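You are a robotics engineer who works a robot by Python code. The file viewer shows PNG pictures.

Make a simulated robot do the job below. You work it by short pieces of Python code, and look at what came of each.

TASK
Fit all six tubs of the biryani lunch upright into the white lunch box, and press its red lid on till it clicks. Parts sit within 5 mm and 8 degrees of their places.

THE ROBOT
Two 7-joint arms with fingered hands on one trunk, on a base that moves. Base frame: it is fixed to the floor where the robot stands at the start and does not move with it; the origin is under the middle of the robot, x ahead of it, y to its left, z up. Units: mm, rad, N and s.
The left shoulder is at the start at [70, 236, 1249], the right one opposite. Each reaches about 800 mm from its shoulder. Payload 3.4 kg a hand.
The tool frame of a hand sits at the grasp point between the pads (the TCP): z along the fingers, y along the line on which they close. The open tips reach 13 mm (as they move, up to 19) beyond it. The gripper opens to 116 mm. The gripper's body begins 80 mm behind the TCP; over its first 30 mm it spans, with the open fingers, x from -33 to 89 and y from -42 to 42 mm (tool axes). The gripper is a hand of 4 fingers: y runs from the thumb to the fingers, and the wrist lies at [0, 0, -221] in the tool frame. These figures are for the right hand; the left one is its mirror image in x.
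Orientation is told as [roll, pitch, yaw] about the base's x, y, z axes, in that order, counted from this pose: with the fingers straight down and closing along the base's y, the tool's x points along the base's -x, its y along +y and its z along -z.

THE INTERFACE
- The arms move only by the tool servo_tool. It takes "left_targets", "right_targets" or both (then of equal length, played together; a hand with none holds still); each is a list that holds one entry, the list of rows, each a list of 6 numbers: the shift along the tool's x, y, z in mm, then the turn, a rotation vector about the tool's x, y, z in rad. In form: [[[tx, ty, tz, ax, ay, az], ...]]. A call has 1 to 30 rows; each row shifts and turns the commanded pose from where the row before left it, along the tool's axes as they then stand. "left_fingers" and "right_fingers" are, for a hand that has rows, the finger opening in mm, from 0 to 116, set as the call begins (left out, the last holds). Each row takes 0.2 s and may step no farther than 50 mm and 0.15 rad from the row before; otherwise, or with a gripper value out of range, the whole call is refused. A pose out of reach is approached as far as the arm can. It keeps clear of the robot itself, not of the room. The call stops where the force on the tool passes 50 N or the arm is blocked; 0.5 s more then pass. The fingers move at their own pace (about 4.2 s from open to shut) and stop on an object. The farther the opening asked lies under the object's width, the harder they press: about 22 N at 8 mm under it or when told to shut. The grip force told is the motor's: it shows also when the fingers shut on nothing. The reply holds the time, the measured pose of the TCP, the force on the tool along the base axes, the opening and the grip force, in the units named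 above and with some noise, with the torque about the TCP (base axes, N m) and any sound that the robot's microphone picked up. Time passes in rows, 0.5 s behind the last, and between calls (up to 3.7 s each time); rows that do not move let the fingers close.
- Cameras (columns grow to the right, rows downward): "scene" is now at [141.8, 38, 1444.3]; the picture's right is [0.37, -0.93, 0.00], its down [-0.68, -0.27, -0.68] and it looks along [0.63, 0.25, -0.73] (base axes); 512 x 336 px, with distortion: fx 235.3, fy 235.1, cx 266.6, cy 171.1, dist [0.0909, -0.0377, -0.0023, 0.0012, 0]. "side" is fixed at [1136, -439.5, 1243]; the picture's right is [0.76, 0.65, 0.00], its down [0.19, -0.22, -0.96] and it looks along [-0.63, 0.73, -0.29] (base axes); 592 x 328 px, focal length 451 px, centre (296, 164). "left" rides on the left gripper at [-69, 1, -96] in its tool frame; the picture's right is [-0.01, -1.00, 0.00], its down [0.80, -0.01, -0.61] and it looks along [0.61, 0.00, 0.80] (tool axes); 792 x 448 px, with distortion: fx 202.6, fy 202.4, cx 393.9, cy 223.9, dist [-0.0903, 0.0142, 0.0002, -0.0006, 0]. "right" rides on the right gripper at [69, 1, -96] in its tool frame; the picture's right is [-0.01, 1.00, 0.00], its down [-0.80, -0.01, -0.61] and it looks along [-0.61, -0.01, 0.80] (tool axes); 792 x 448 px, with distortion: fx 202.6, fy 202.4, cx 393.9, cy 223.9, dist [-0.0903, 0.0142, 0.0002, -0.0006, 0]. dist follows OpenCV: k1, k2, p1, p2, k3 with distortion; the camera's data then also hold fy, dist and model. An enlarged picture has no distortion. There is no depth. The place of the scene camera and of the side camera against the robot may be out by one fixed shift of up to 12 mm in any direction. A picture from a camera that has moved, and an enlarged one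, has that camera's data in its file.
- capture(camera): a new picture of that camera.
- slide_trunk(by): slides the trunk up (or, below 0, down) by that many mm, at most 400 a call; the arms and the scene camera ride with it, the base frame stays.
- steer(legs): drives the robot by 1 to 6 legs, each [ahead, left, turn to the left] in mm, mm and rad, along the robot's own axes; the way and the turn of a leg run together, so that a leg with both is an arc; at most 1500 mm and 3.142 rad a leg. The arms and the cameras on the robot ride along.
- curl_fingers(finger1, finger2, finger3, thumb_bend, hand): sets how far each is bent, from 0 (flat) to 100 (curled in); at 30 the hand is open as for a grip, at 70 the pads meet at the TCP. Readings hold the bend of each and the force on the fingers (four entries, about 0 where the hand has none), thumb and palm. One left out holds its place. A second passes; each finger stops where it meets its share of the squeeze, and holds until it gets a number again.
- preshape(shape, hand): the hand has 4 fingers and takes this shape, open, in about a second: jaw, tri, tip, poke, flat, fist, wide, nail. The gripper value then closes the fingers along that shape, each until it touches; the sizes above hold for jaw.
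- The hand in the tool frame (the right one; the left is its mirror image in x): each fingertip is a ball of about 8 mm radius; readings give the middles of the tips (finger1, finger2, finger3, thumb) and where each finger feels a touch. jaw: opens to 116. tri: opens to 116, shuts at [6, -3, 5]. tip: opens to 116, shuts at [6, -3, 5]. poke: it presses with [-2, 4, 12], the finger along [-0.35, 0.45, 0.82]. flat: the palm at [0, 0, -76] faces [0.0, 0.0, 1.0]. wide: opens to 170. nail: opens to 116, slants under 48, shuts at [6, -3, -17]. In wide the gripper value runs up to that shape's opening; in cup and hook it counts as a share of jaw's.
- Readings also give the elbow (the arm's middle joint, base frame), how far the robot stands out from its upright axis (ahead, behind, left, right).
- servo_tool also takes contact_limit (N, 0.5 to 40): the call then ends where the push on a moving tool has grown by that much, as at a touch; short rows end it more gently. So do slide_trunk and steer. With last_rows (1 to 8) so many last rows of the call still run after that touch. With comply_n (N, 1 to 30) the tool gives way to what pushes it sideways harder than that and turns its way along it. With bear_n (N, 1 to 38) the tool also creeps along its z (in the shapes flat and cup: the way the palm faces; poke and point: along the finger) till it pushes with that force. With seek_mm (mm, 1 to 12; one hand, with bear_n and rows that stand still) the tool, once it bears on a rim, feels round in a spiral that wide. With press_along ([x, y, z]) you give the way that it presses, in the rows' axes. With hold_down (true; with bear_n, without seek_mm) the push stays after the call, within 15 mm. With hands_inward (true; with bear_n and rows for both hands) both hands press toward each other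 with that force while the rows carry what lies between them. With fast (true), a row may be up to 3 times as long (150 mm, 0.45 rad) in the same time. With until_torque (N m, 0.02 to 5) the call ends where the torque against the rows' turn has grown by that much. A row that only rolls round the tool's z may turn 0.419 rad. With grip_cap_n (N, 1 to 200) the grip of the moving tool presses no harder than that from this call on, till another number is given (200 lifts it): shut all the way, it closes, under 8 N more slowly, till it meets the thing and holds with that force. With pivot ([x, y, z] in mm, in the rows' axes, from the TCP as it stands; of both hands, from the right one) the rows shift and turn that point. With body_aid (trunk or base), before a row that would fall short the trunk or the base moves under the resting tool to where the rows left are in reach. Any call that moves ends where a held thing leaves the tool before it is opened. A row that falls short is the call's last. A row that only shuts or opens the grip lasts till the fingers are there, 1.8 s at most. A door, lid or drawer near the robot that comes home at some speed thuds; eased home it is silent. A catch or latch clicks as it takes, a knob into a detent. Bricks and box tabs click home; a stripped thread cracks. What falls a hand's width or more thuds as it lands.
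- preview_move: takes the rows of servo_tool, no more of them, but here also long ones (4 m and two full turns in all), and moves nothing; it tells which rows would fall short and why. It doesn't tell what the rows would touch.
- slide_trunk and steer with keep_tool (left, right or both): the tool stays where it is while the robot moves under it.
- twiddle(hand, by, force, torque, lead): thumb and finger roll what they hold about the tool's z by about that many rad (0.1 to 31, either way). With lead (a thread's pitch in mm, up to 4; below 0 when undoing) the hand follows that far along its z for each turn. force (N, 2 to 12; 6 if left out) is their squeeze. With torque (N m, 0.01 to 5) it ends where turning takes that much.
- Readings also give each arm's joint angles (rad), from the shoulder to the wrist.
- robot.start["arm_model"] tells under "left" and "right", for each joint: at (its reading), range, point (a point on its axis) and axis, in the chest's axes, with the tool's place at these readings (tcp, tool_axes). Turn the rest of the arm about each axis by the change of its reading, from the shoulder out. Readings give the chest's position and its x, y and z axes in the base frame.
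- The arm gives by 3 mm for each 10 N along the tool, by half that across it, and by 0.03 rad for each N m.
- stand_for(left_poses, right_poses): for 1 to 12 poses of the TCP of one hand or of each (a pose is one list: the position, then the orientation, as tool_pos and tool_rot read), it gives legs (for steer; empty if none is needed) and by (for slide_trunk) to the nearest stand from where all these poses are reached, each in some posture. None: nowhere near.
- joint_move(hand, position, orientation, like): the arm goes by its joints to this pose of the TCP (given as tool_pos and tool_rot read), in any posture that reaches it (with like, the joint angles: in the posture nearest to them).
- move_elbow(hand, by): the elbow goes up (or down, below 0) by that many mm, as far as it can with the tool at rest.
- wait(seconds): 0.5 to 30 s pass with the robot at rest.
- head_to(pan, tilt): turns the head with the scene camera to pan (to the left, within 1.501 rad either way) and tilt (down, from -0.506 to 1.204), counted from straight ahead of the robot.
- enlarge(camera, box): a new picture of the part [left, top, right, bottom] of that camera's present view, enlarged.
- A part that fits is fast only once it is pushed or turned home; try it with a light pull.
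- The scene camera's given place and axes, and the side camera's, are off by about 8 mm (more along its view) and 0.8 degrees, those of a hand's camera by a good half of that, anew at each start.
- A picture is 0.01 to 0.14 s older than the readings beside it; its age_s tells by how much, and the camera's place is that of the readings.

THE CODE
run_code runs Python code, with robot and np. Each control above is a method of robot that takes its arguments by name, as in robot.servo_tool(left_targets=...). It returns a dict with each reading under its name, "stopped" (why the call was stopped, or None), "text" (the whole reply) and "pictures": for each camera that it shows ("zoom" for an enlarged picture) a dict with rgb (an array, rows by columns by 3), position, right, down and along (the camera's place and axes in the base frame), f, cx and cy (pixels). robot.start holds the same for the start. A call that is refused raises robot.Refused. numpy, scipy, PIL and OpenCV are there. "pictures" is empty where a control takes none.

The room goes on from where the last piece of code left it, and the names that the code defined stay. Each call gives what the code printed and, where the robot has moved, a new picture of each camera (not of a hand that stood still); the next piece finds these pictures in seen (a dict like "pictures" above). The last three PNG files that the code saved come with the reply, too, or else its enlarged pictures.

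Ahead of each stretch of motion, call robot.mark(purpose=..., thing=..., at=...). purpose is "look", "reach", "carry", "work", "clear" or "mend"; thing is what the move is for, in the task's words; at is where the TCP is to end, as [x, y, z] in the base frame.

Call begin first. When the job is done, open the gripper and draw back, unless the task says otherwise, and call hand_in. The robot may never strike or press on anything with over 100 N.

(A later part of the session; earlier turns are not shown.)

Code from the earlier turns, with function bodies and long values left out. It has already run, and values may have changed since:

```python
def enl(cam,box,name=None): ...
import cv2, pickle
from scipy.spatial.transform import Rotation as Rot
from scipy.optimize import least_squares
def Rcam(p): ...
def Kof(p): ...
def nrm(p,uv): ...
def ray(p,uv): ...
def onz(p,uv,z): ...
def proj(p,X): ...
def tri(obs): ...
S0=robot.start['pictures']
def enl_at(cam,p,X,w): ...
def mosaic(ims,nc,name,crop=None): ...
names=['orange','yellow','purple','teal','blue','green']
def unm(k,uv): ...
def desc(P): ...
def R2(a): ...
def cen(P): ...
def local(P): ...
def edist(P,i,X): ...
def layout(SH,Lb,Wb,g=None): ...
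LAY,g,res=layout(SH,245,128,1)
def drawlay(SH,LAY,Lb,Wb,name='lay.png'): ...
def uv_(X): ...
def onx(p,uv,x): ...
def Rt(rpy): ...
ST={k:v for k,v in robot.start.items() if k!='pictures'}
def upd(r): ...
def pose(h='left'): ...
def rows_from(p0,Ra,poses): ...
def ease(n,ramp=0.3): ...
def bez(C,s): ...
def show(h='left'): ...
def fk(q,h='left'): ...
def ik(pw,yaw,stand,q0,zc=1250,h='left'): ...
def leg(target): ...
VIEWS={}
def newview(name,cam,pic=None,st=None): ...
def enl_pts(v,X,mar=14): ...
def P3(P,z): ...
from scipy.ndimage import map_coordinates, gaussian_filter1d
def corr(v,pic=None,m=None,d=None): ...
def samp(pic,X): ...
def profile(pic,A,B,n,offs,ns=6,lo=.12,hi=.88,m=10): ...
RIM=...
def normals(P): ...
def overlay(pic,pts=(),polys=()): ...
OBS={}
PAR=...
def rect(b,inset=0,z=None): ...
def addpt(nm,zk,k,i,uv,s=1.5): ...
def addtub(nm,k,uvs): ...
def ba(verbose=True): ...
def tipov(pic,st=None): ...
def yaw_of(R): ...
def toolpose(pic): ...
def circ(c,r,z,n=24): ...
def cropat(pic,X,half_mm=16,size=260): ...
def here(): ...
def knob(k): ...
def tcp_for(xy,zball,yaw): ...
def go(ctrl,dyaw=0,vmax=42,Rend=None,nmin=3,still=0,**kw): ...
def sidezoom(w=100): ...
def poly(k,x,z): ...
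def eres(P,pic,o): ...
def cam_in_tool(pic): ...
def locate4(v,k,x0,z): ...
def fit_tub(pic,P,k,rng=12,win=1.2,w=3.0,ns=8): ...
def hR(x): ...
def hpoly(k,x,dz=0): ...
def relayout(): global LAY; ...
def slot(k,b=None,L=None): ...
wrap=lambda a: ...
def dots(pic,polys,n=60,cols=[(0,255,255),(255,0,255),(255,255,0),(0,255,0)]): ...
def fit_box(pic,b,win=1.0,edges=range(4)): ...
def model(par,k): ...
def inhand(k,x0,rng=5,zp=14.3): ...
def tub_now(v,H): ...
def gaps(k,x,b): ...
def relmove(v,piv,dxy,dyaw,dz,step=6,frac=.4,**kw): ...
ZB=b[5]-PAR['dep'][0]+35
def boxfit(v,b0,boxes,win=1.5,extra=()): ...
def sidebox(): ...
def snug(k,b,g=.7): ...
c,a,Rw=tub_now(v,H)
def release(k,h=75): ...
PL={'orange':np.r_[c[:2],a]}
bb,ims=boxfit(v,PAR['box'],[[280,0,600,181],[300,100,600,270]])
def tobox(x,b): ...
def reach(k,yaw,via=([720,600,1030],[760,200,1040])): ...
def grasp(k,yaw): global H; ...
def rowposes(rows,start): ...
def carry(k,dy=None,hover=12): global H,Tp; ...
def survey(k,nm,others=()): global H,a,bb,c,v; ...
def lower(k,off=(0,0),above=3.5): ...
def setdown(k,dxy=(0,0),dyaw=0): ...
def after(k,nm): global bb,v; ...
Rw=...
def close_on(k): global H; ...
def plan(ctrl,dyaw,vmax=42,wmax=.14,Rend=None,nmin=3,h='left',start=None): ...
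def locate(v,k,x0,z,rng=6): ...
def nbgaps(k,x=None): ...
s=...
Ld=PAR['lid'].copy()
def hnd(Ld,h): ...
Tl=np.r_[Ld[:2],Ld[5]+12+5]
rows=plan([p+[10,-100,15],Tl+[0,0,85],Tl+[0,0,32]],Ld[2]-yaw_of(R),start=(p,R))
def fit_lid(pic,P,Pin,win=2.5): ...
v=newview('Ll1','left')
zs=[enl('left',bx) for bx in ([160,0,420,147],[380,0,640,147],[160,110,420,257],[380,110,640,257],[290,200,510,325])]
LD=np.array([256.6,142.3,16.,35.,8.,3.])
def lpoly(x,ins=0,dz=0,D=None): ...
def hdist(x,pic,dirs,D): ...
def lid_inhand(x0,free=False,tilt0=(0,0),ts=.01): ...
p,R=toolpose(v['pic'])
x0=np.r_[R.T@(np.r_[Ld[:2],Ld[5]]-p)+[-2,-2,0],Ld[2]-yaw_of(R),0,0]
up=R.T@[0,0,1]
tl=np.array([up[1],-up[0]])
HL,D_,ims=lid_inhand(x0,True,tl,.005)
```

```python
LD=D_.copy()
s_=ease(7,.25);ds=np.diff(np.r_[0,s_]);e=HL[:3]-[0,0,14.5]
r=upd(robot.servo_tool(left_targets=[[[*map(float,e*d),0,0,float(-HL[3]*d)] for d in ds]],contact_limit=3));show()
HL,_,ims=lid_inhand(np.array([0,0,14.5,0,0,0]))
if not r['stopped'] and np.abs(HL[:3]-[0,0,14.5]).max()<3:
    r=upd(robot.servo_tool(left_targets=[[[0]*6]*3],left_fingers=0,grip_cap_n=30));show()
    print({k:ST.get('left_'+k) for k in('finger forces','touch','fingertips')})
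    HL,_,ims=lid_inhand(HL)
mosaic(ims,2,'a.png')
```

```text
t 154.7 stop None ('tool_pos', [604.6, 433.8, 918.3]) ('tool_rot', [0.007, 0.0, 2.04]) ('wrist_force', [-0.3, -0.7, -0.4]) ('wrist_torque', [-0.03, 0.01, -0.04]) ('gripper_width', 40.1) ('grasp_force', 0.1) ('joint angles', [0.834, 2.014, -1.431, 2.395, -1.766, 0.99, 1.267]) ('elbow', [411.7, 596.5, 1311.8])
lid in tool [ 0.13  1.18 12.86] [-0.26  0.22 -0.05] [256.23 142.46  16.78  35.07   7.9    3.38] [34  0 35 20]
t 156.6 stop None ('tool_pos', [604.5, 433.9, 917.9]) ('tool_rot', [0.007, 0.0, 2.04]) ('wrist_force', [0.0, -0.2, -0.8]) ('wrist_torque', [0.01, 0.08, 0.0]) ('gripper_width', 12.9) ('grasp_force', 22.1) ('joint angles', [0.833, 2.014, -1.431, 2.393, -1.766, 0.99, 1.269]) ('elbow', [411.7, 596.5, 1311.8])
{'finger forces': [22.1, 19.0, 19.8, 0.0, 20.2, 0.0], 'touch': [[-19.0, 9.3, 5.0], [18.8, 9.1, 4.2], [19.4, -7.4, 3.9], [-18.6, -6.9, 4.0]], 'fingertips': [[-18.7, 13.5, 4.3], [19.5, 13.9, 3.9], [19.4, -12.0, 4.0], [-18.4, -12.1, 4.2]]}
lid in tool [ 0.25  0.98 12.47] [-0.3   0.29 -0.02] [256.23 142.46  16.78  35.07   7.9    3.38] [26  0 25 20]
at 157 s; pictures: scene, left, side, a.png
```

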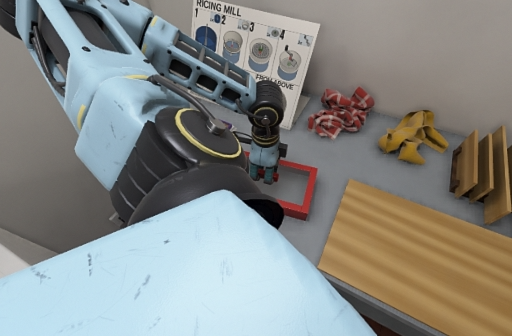

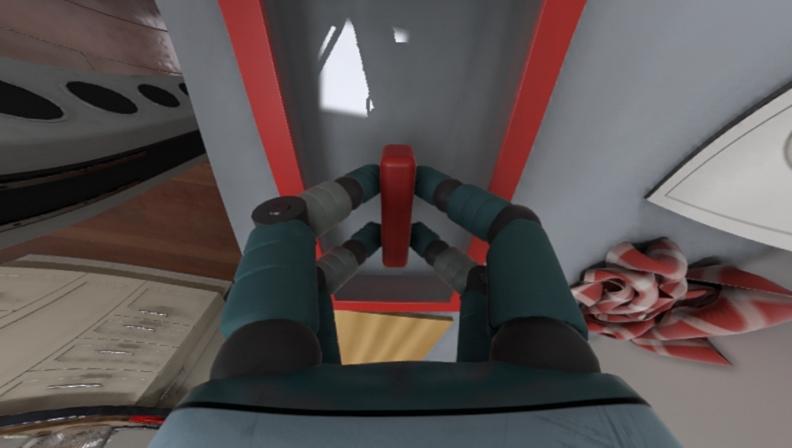

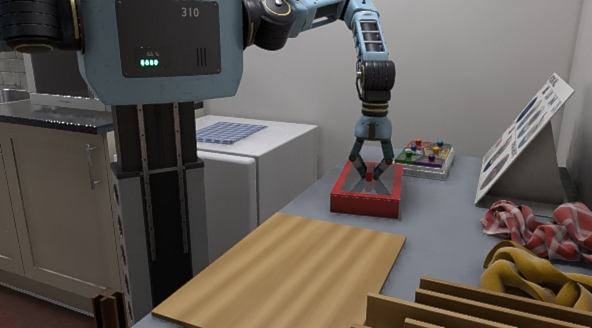

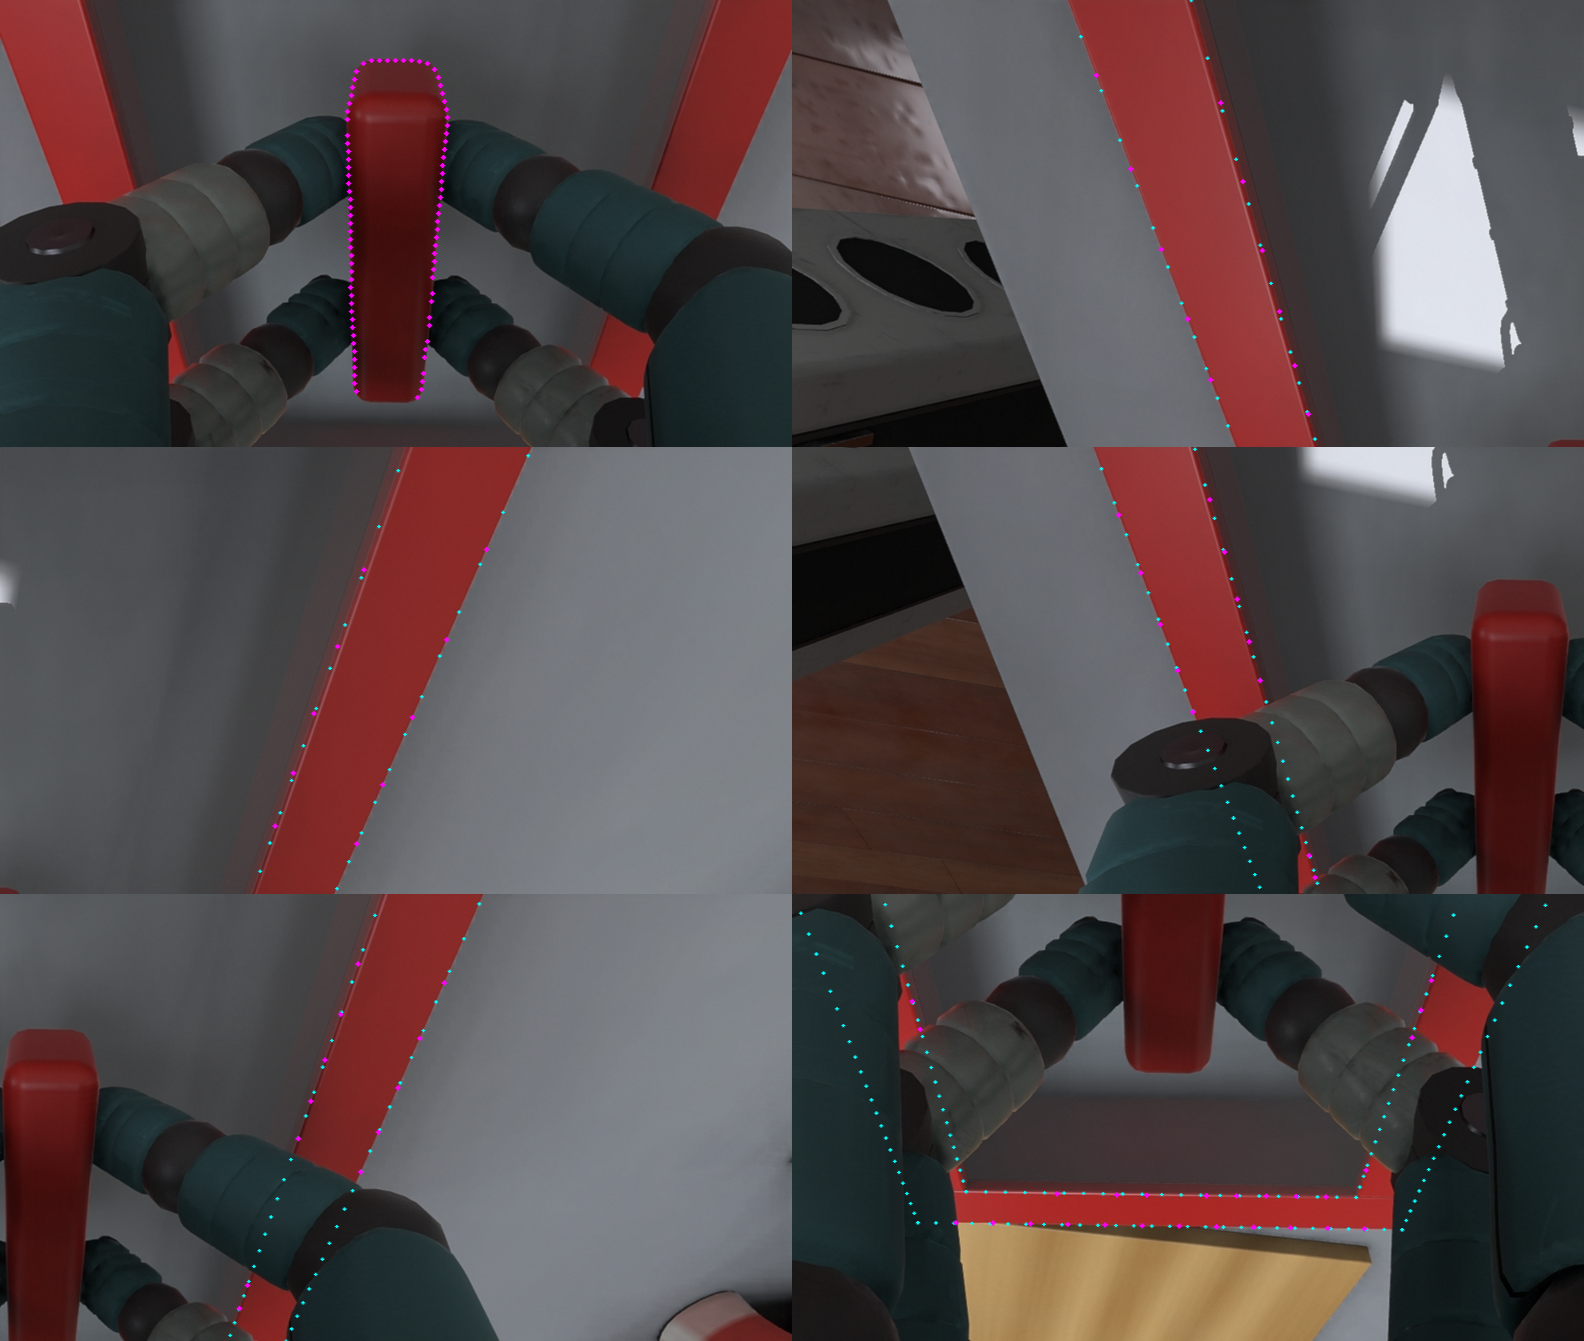

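```python
b=PAR['box'];p,R=here();yl=b[2]-HL[3];Tb=np.r_[b[:2],952]-Rt([0,0,yl])@HL[:3]
rows=plan([p+[0,0,90],p+[0,0,105],[600,590,1005],Tb+[0,0,55],Tb+[0,0,40],Tb],wrap(yl-yaw_of(R)),vmax=32,start=(p,R));print(rowposes(rows,(p,R)).round(0).tolist())
pv=robot.preview_move(left_targets=[rows]);assert 'every row' in pv['text'],pv['text']
robot.mark(purpose='carry',thing='red lid',at=[*Tb[:2],940])
r=upd(robot.servo_tool(left_targets=[rows]));show()
PL['blue'][:2]=LAY['blue'][:2]+[-.1,-.2];PL['orange'][:2]=LAY['orange'][:2]+[1.3,1.05];PL['green'][:2]=LAY['green'][:2]+[-1.25,.1];PL['purple'][:2]=LAY['purple'][:2]+[-1.05,-.8];PL['teal'][:2]=LAY['teal'][:2]+[.2,-.2];PL['yellow'][:2]=LAY['yellow'][:2]+[-.4,-1.25]
for k in names: PL[k][2]=LAY[k][2]
def lidsurvey(nm):
    global HL,v,bb,c,a,Rw
    v=newview(nm,'left');HL,_,ims=lid_inhand(HL,tilt0=HL[4:6],ts=.02);ims=ims[:1]
    b0=PAR['box'];y=np.zeros(6);Z={k:corr(v,enl_pts(v,poly(k,slot(k,b0,PL),ZB))) for k in names}
    def PP(k,y): return (poly(k,slot(k,b0,PL),ZB)-[*b0[:2],ZB])@Rot.from_rotvec(y[3:]).as_matrix().T+[*b0[:2],ZB]+y[:3]
    for it in range(3):
        ob={k:fit_tub(Z[k],PP(k,y),k,rng=2.4 if it==0 else .6,win=1.)[0] for k in names}
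        def f(y):
            r=[y/[3,3,1,.003,.003,.01]]
            for k in names:
                if ob[k]: e=eres(PP(k,y),Z[k],ob[k])/.35;r.append(.5*np.sign(e)*np.sqrt(np.log1p(e*e)))
            return np.concatenate(r)
        y=least_squares(f,y,x_scale=[1,1,1,.01,.01,.01]).x
    print('box shift',y[:3],np.degrees(y[3:]),{k:len(ob[k]) for k in names})
    bb=b0.copy();bb[:2]+=y[:2];bb[2]+=y[5];bb[5]+=y[2]
    c,a,Rw=tub_now(v,HL);cb=c-Rw[:,2]*42.7
    print('lid bottom centre off (box axes)',(cb[:2]-bb[:2])@R2(bb[2]),'above rim',(cb[2]-bb[5]).round(1),'yaw off',np.degrees(wrap(a-bb[2])).round(2),'tilt (box axes)',np.degrees(Rw[:2,2]@R2(bb[2])))
    c=cb
    p,R=toolpose(v['pic']);d={'cam':'side','pic':S0['side'],'d':VIEWS['D0']['d']};sb=corr(d,enl('side',[368,120,481,183]))
    mosaic(ims+[overlay(Z[k],ob[k],[PP(k,y)]) for k in names]+[cv2.resize(dots(sb,[p+lpoly(HL)@R.T,p+lpoly(HL,0,-42.7)@R.T,model(PAR,'ledge')]),(792,439))],2,'a.png')
lidsurvey('Ll3')
```

```text
[[605.0, 435.0, 923.0], [605.0, 435.0, 935.0], [605.0, 437.0, 955.0], [605.0, 446.0, 980.0], [604.0, 470.0, 997.0], [602.0, 500.0, 1005.0], [601.0, 530.0, 1009.0], [600.0, 561.0, 1010.0], [598.0, 592.0, 1011.0], [596.0, 622.0, 1011.0], [595.0, 653.0, 1010.0], [593.0, 684.0, 1008.0], [591.0, 714.0, 1004.0], [590.0, 739.0, 996.0], [589.0, 752.0, 982.0], [589.0, 754.0, 970.0], [589.0, 754.0, 964.0]]
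t 161.4 stop None ('tool_pos', [589.9, 750.0, 964.6]) ('tool_rot', [-0.004, -0.001, 1.864]) ('wrist_force', [0.7, -0.1, -1.2]) ('wrist_torque', [-0.02, 0.04, 0.02]) ('gripper_width', 12.9) ('grasp_force', 21.9) ('joint angles', [1.147, 2.185, -1.676, 1.45, -1.253, 1.157, -0.182]) ('elbow', [350.4, 596.3, 1300.1])
lid in tool [ 0.3   0.98 12.47] [-0.37  0.74 -0.09] [256.23 142.46  16.78  35.07   7.9    3.38] [26  0 25 21]
box shift [-0.16 -0.1   0.33] [-0.01 -0.01  0.17] {'orange': 0, 'yellow': 6, 'purple': 10, 'teal': 12, 'blue': 0, 'green': 1}
lid bottom centre off (box axes) [-2.13 -1.56] above rim 19.6 yaw off -0.27 tilt (box axes) [-0.13  1.15]
at 161 s; pictures: scene, left, side, a.png
```

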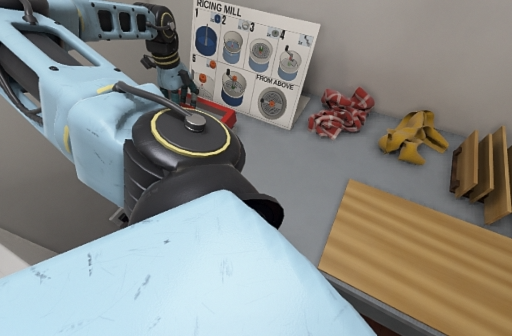

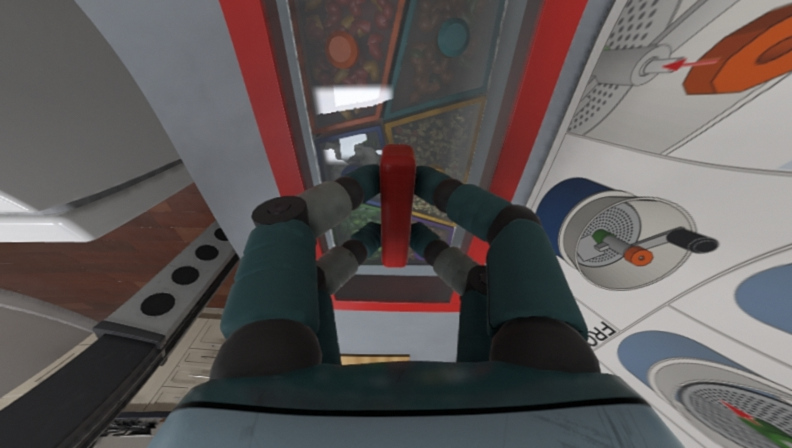

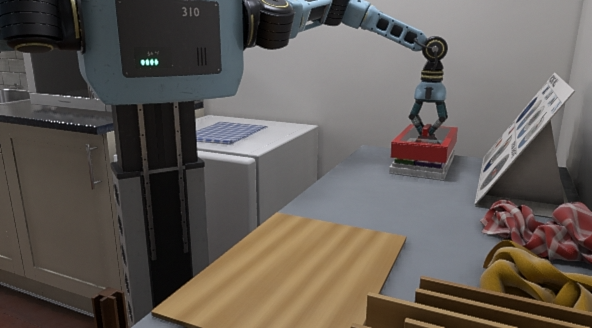

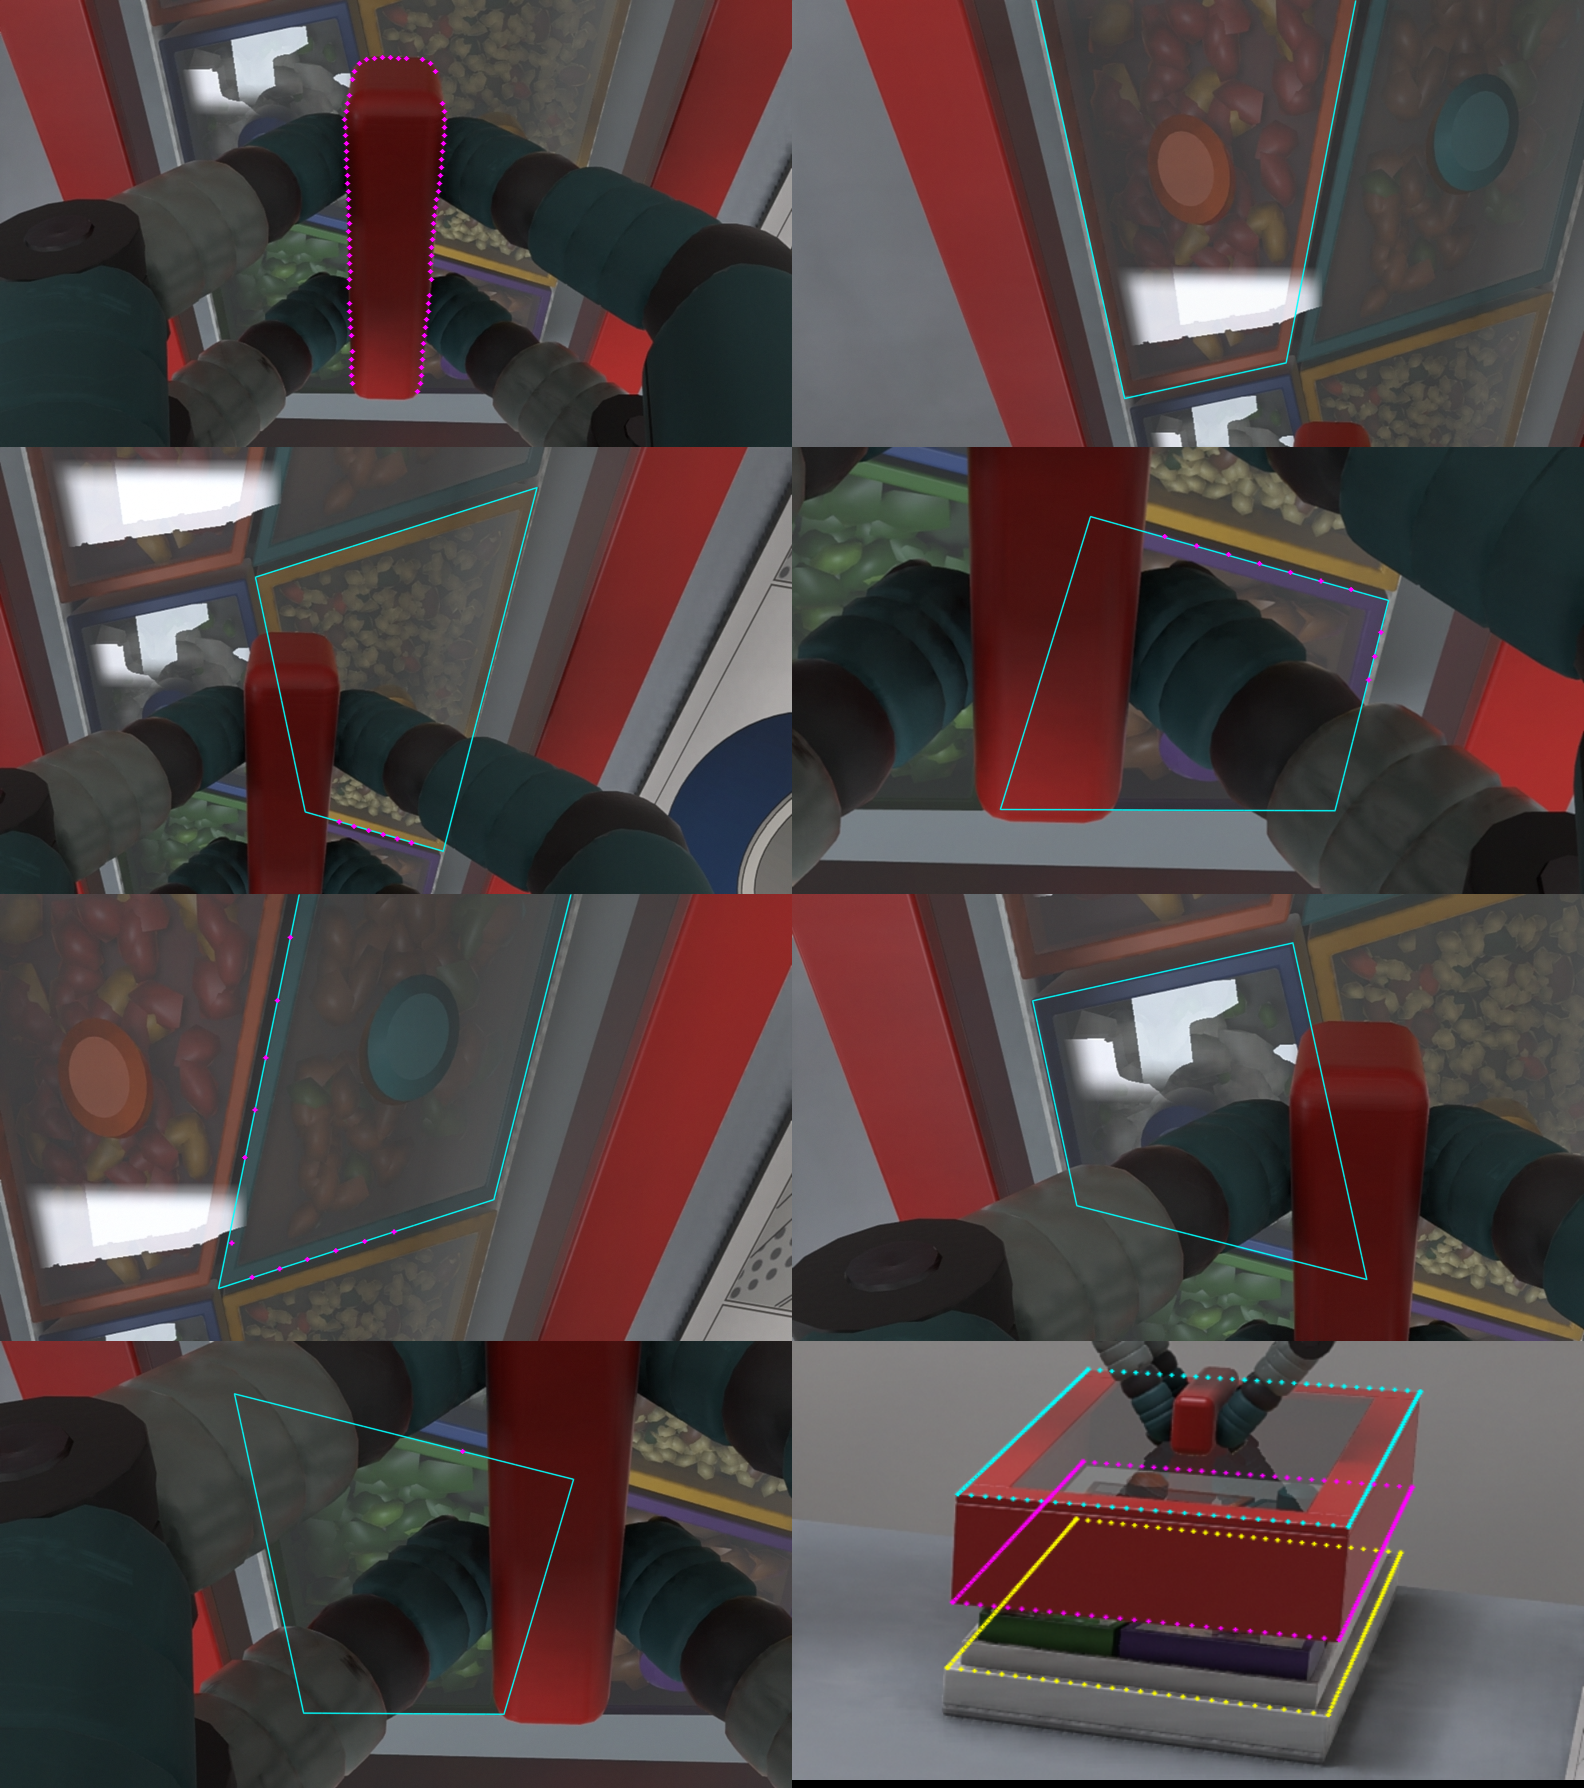

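```python
RIM.update({'orange':(115,75,62),'yellow':(112,92,58),'teal':(58,78,80),'blue':(62,66,90),'green':(68,92,66),'purple':(72,60,92)})
lidsurvey('Ll3')
def lidmove(dz,gain=1.,tg=.9,step=4,frac=.5,**kw):
    p,R=toolpose(v['pic']);w=np.cross(Rw[:,2],[0,0,1])*tg+[0,0,gain*wrap(bb[2]-a)];dxy=(bb[:2]-c[:2])*gain
    n=max(2,int(np.ceil(abs(dz)/step*1.25)));poses=[]
    for u in ease(n,.2):
        f_=min(1,u/frac);f_=f_*(2-f_);Rz=Rot.from_rotvec(w*f_).as_matrix();poses.append((c+Rz@(p-c)+np.r_[dxy*f_,dz*u],Rz@R))
    r=upd(robot.servo_tool(left_targets=[rows_from(p,R,poses)],**kw));show()
    print([l for l in r['text'].split('\n') if not l.startswith(('left','right_','t:','trunk','robot x','stands','chest','head'))]);return r
r=lidmove(bb[5]+3.5-c[2],contact_limit=4);lidsurvey('Ll4')
```

```text
lid in tool [ 0.25  0.97 12.46] [-0.36  0.74 -0.08] [256.23 142.46  16.78  35.07   7.9    3.38] [26  0 25 21]
box shift [-0.27  0.2   0.86] [ 0.02  0.03 -0.04] {'orange': 21, 'yellow': 22, 'purple': 15, 'teal': 19, 'blue': 18, 'green': 12}
lid bottom centre off (box axes) [-2.4 -1.6] above rim 19.1 yaw off -0.06 tilt (box axes) [-0.13  1.15]
t 162.8 stop None ('tool_pos', [587.6, 754.1, 950.0]) ('tool_rot', [0.015, 0.001, 1.865]) ('wrist_force', [1.0, -0.1, -1.0]) ('wrist_torque', [0.04, -0.03, 0.02]) ('gripper_width', 12.7) ('grasp_force', 22.0) ('joint angles', [1.152, 2.149, -1.723, 1.408, -1.241, 1.136, -0.201]) ('elbow', [357.4, 598.0, 1295.6])
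[]
lid in tool [ 0.18  0.92 12.44] [-0.39  0.67 -0.14] [256.23 142.46  16.78  35.07   7.9    3.38] [26  0 25 23]
box shift [-0.81  0.08  1.06] [-0.01  0.03 -0.03] {'orange': 21, 'yellow': 16, 'purple': 7, 'teal': 20, 'blue': 16, 'green': 8}
lid bottom centre off (box axes) [1.75 0.54] above rim 3.5 yaw off -0.07 tilt (box axes) [-0.15  0.02]
at 163 s; pictures: scene, left, side, a.png
```

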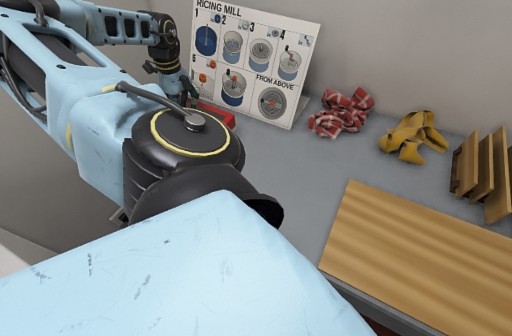

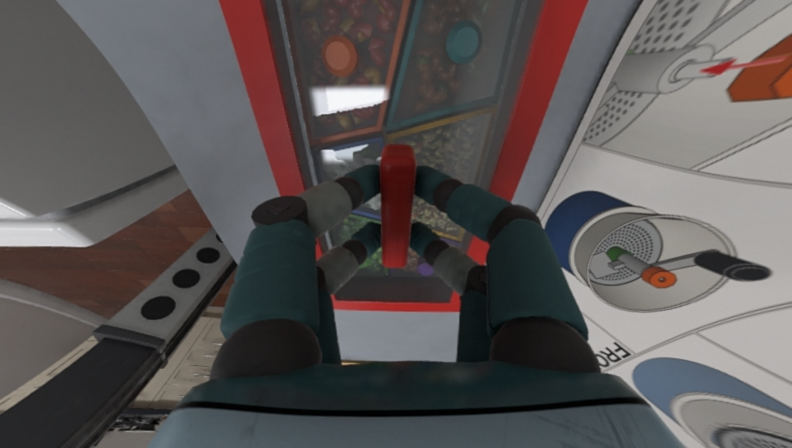

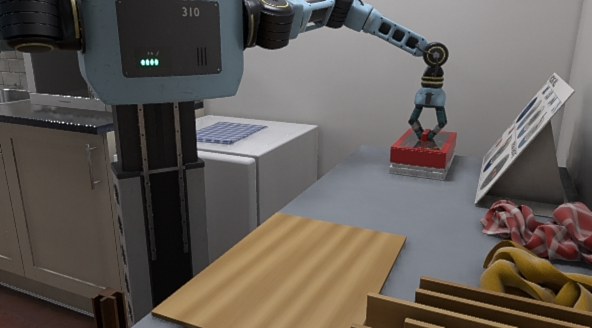

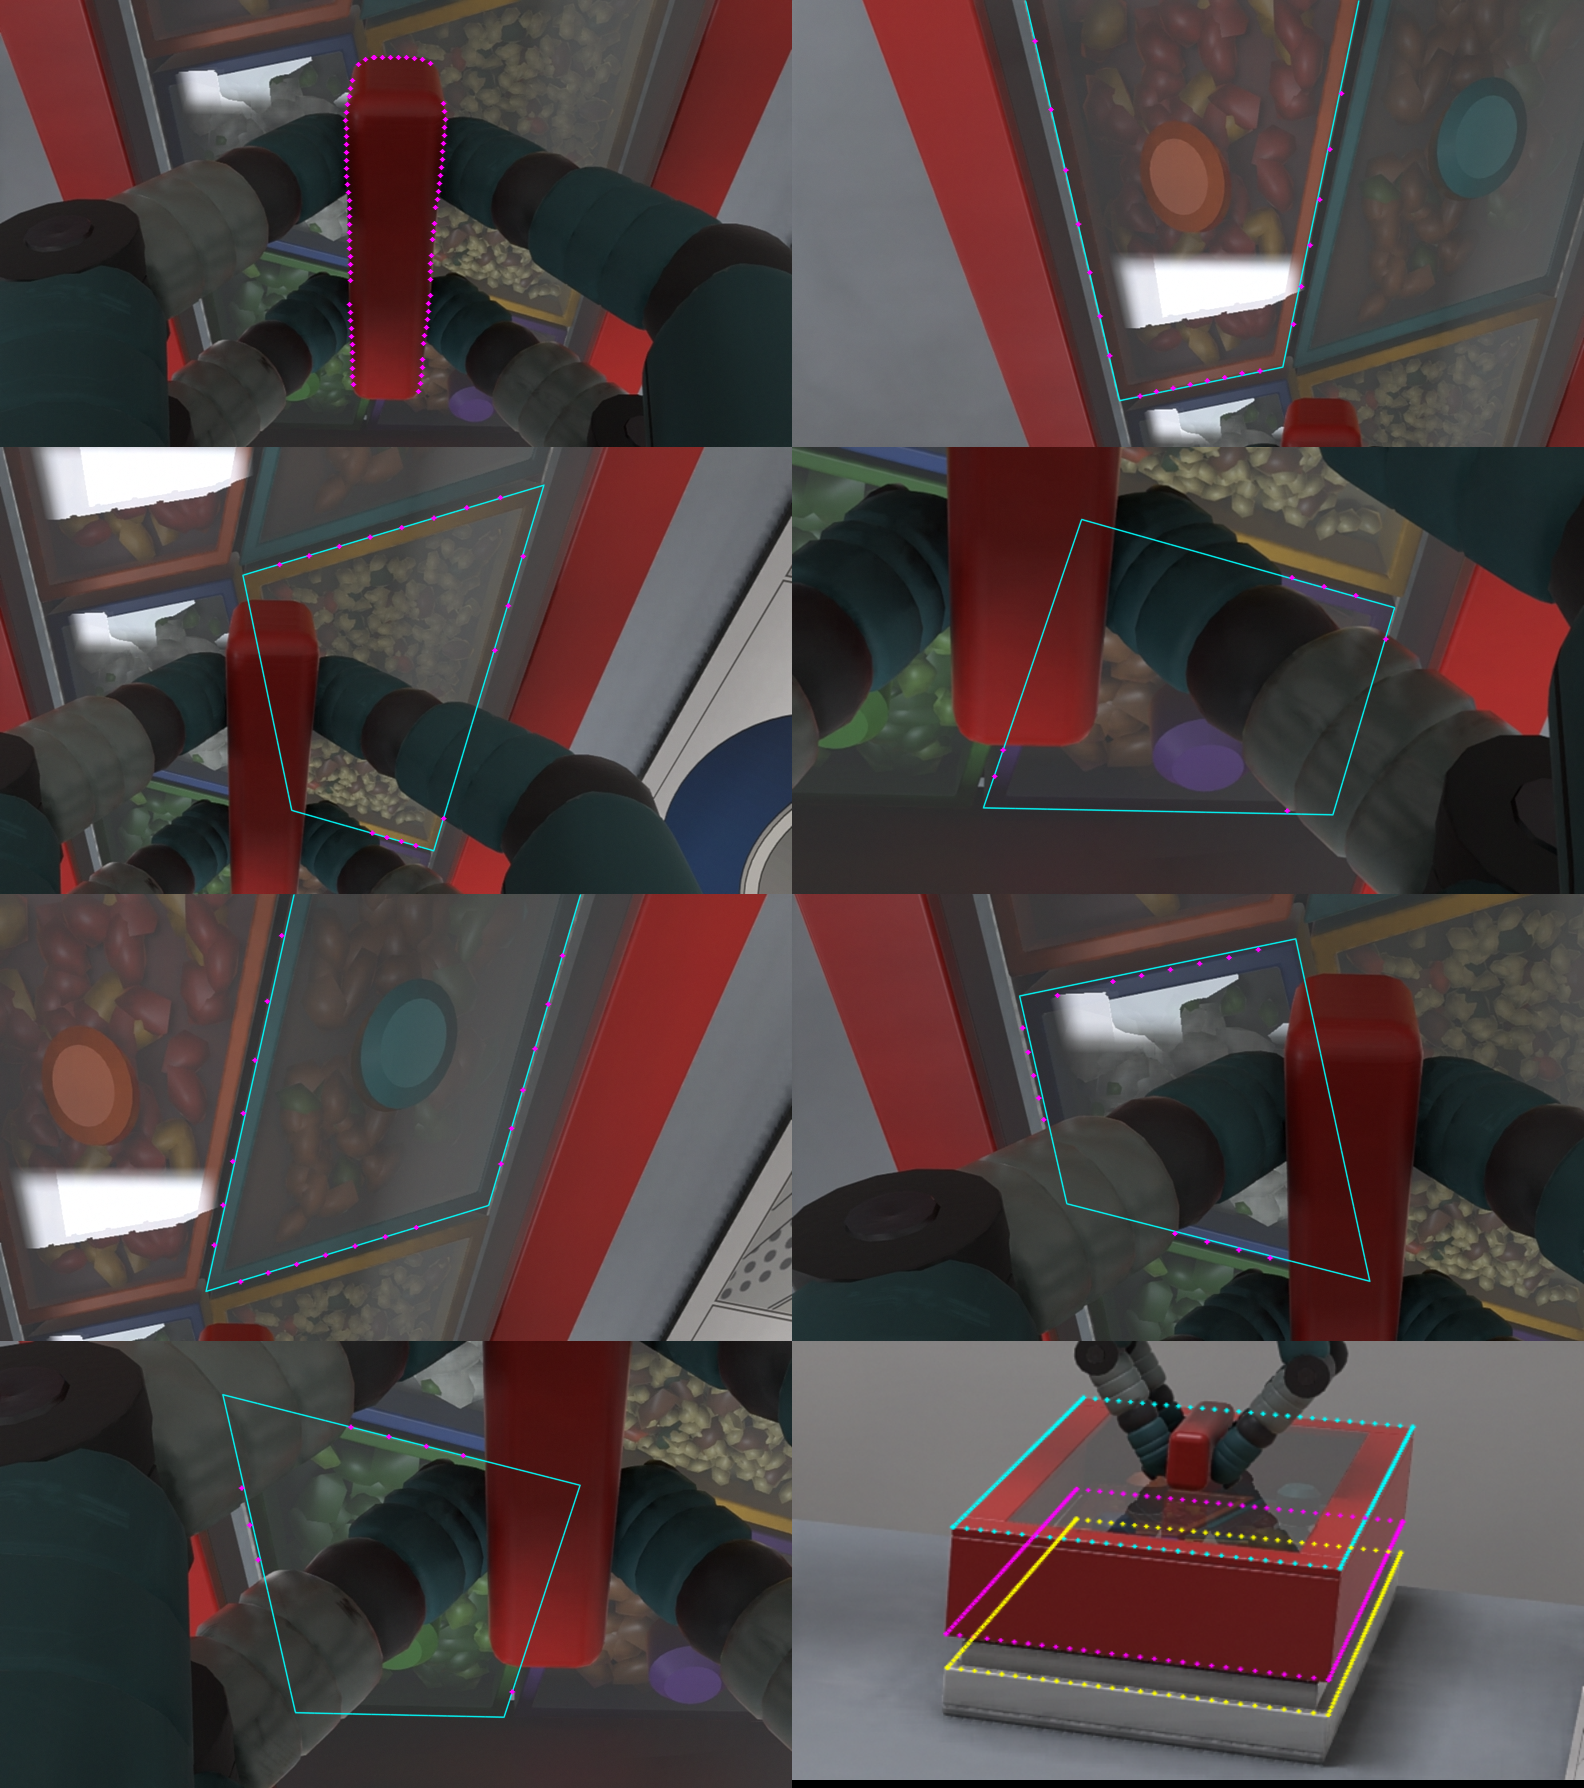

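```python
r=lidmove(-2,gain=.8,tg=.5,step=1.2,contact_limit=4);lidsurvey('Ll5')
```

```text
t 163.7 stop None ('tool_pos', [586.7, 753.5, 946.9]) ('tool_rot', [0.015, -0.001, 1.865]) ('wrist_force', [-0.5, -0.5, -1.2]) ('wrist_torque', [0.02, -0.02, -0.02]) ('gripper_width', 12.7) ('grasp_force', 21.4) ('joint angles', [1.152, 2.145, -1.726, 1.41, -1.241, 1.131, -0.197]) ('elbow', [360.9, 596.2, 1294.4])
[]
lid in tool [ 0.18  0.93 12.44] [-0.4   0.66 -0.13] [256.23 142.46  16.78  35.07   7.9    3.38] [26  0 25 24]
box shift [-0.09  0.46  0.66] [-0.02  0.03 -0.14] {'orange': 19, 'yellow': 16, 'purple': 5, 'teal': 19, 'blue': 16, 'green': 11}
lid bottom centre off (box axes) [0.74 0.27] above rim 1.3 yaw off -0.02 tilt (box axes) [-0.2   0.12]
at 164 s; pictures: scene, side, a.png
```

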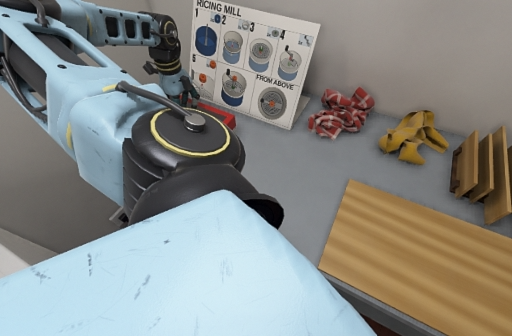

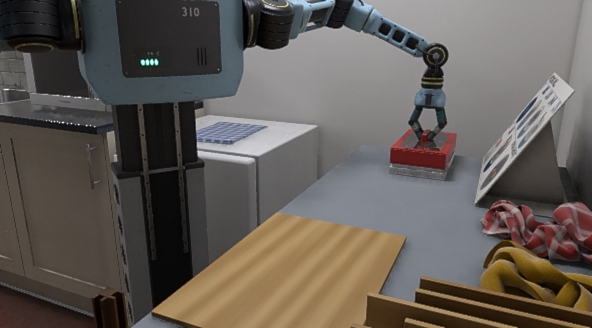

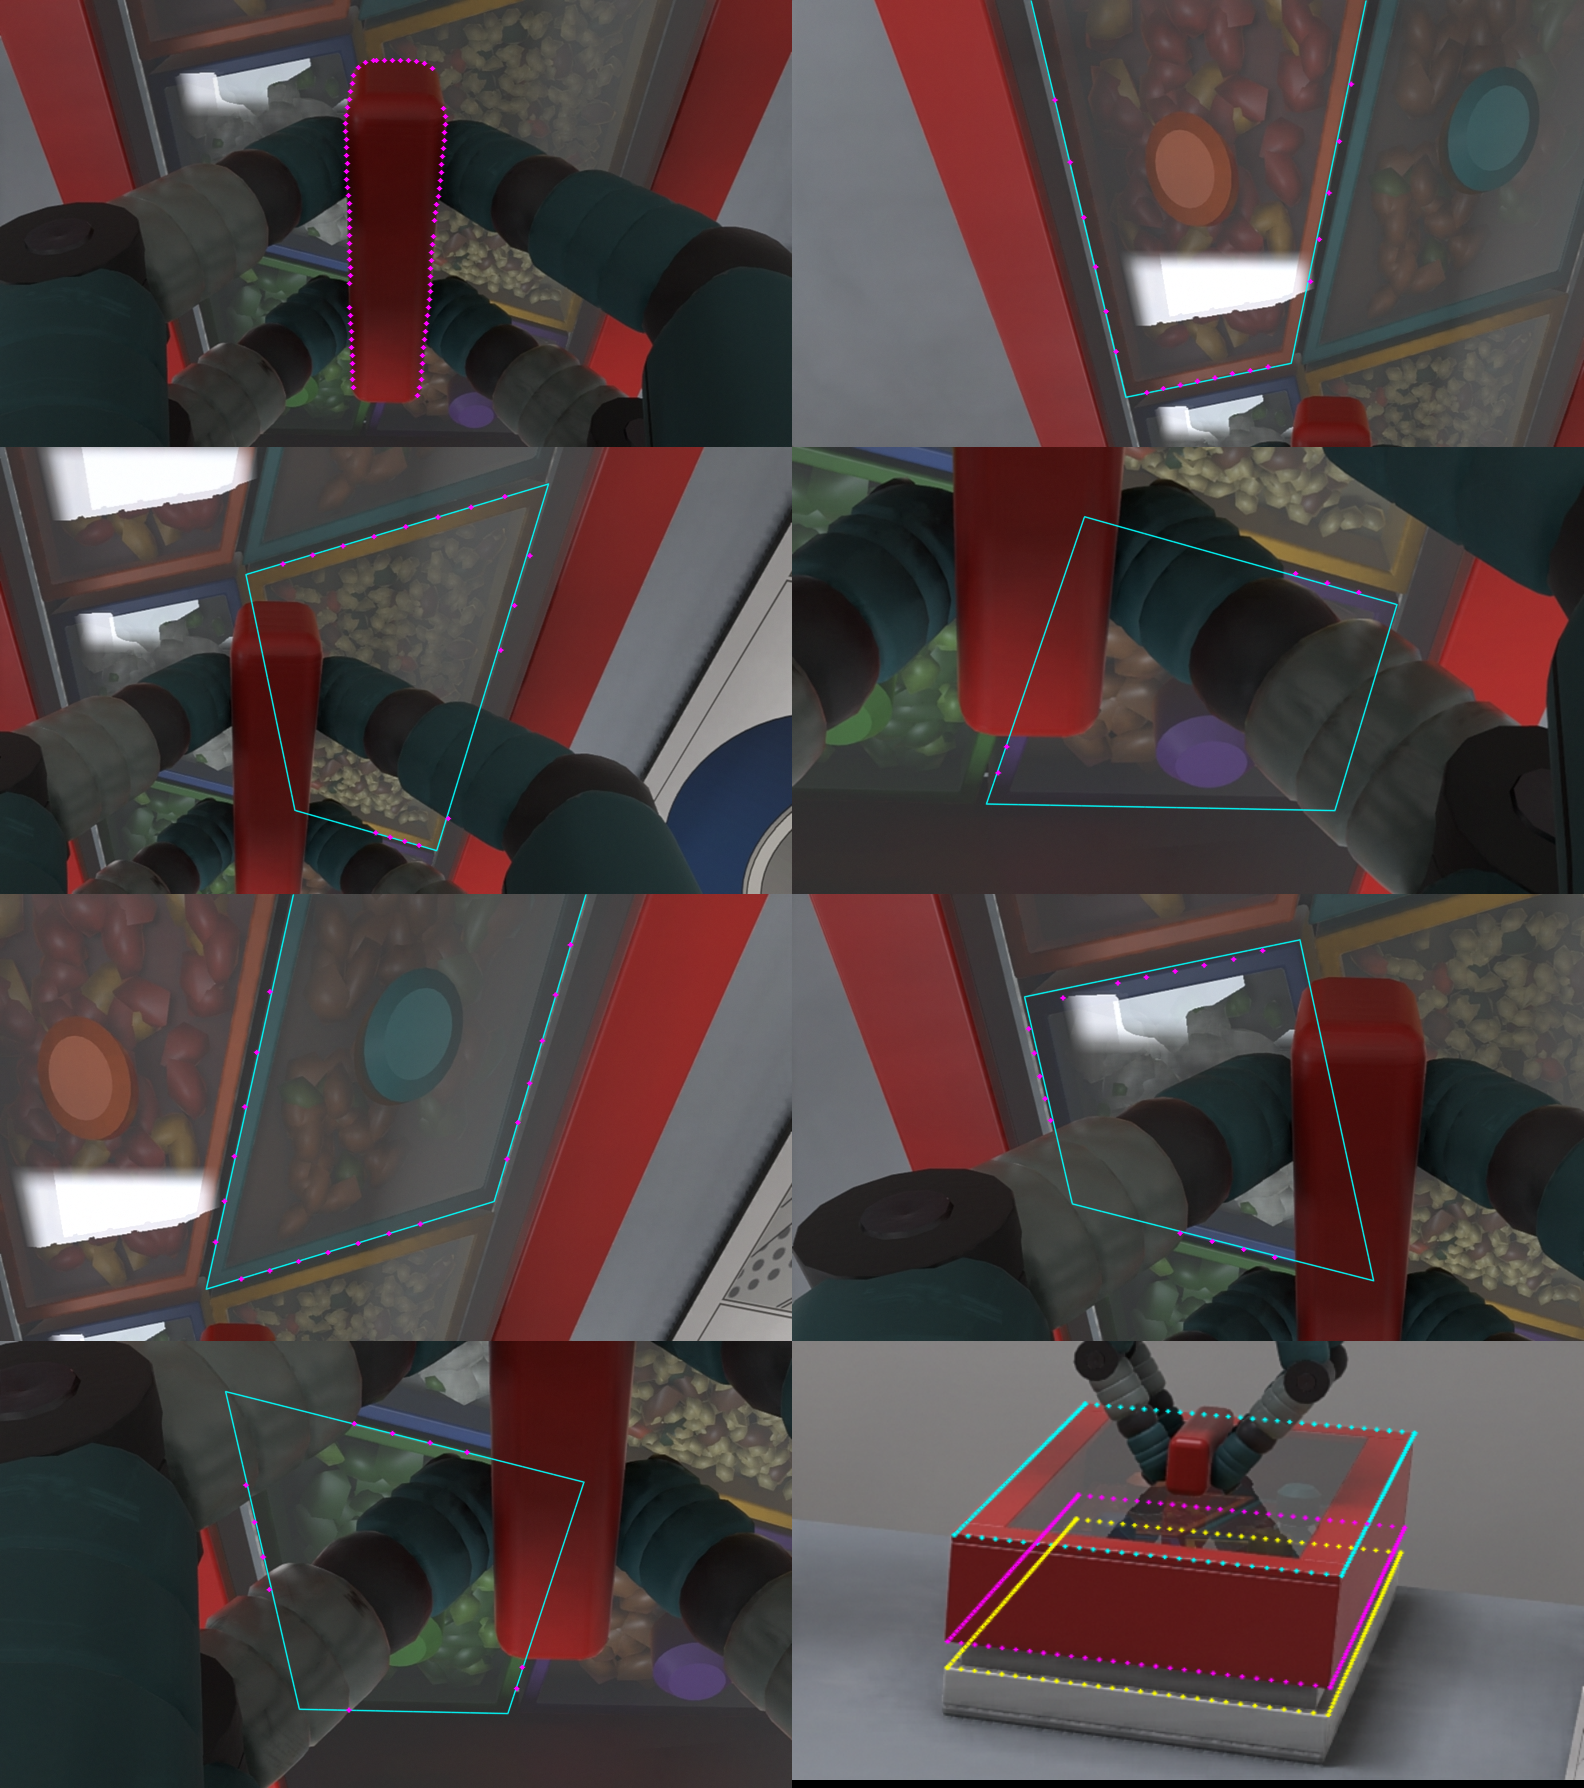

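```python
r=lidmove(-11,gain=.8,tg=.5,step=1.6,frac=.12,contact_limit=6);lidsurvey('Ll6')
```

```text
t 166.2 stop stopped in row 9 (left hand): the force on the tool changed by as much as was asked; the commanded pose now lies on the row's line, as far along as the tool got ('tool_pos', [588.9, 752.3, 938.4]) ('tool_rot', [0.015, 0.001, 1.865]) ('wrist_force', [0.0, 1.6, -1.1]) ('wrist_torque', [-0.01, -0.06, -0.05]) ('gripper_width', 12.7) ('grasp_force', 22.1) ('joint angles', [1.154, 2.131, -1.751, 1.405, -1.234, 1.105, -0.197]) ('elbow', [360.5, 599.2, 1289.8])
["stopped in row 9 (left hand): the force on the tool changed by as much as was asked; the commanded pose now lies on the row's line, as far along as the tool got"]
lid in tool [ 0.31  0.9  12.4 ] [-0.4   0.61 -0.1 ] [256.23 142.46  16.78  35.07   7.9    3.38] [26  0 25 24]
box shift [-1.38  1.07 -0.32] [ 0.03  0.02 -0.02] {'orange': 12, 'yellow': 12, 'purple': 5, 'teal': 13, 'blue': 16, 'green': 8}
lid bottom centre off (box axes) [-0.76 -0.26] above rim -7.5 yaw off -0.1 tilt (box axes) [-0.05 -0.02]
at 166 s; pictures: scene, left, side, a.png
```

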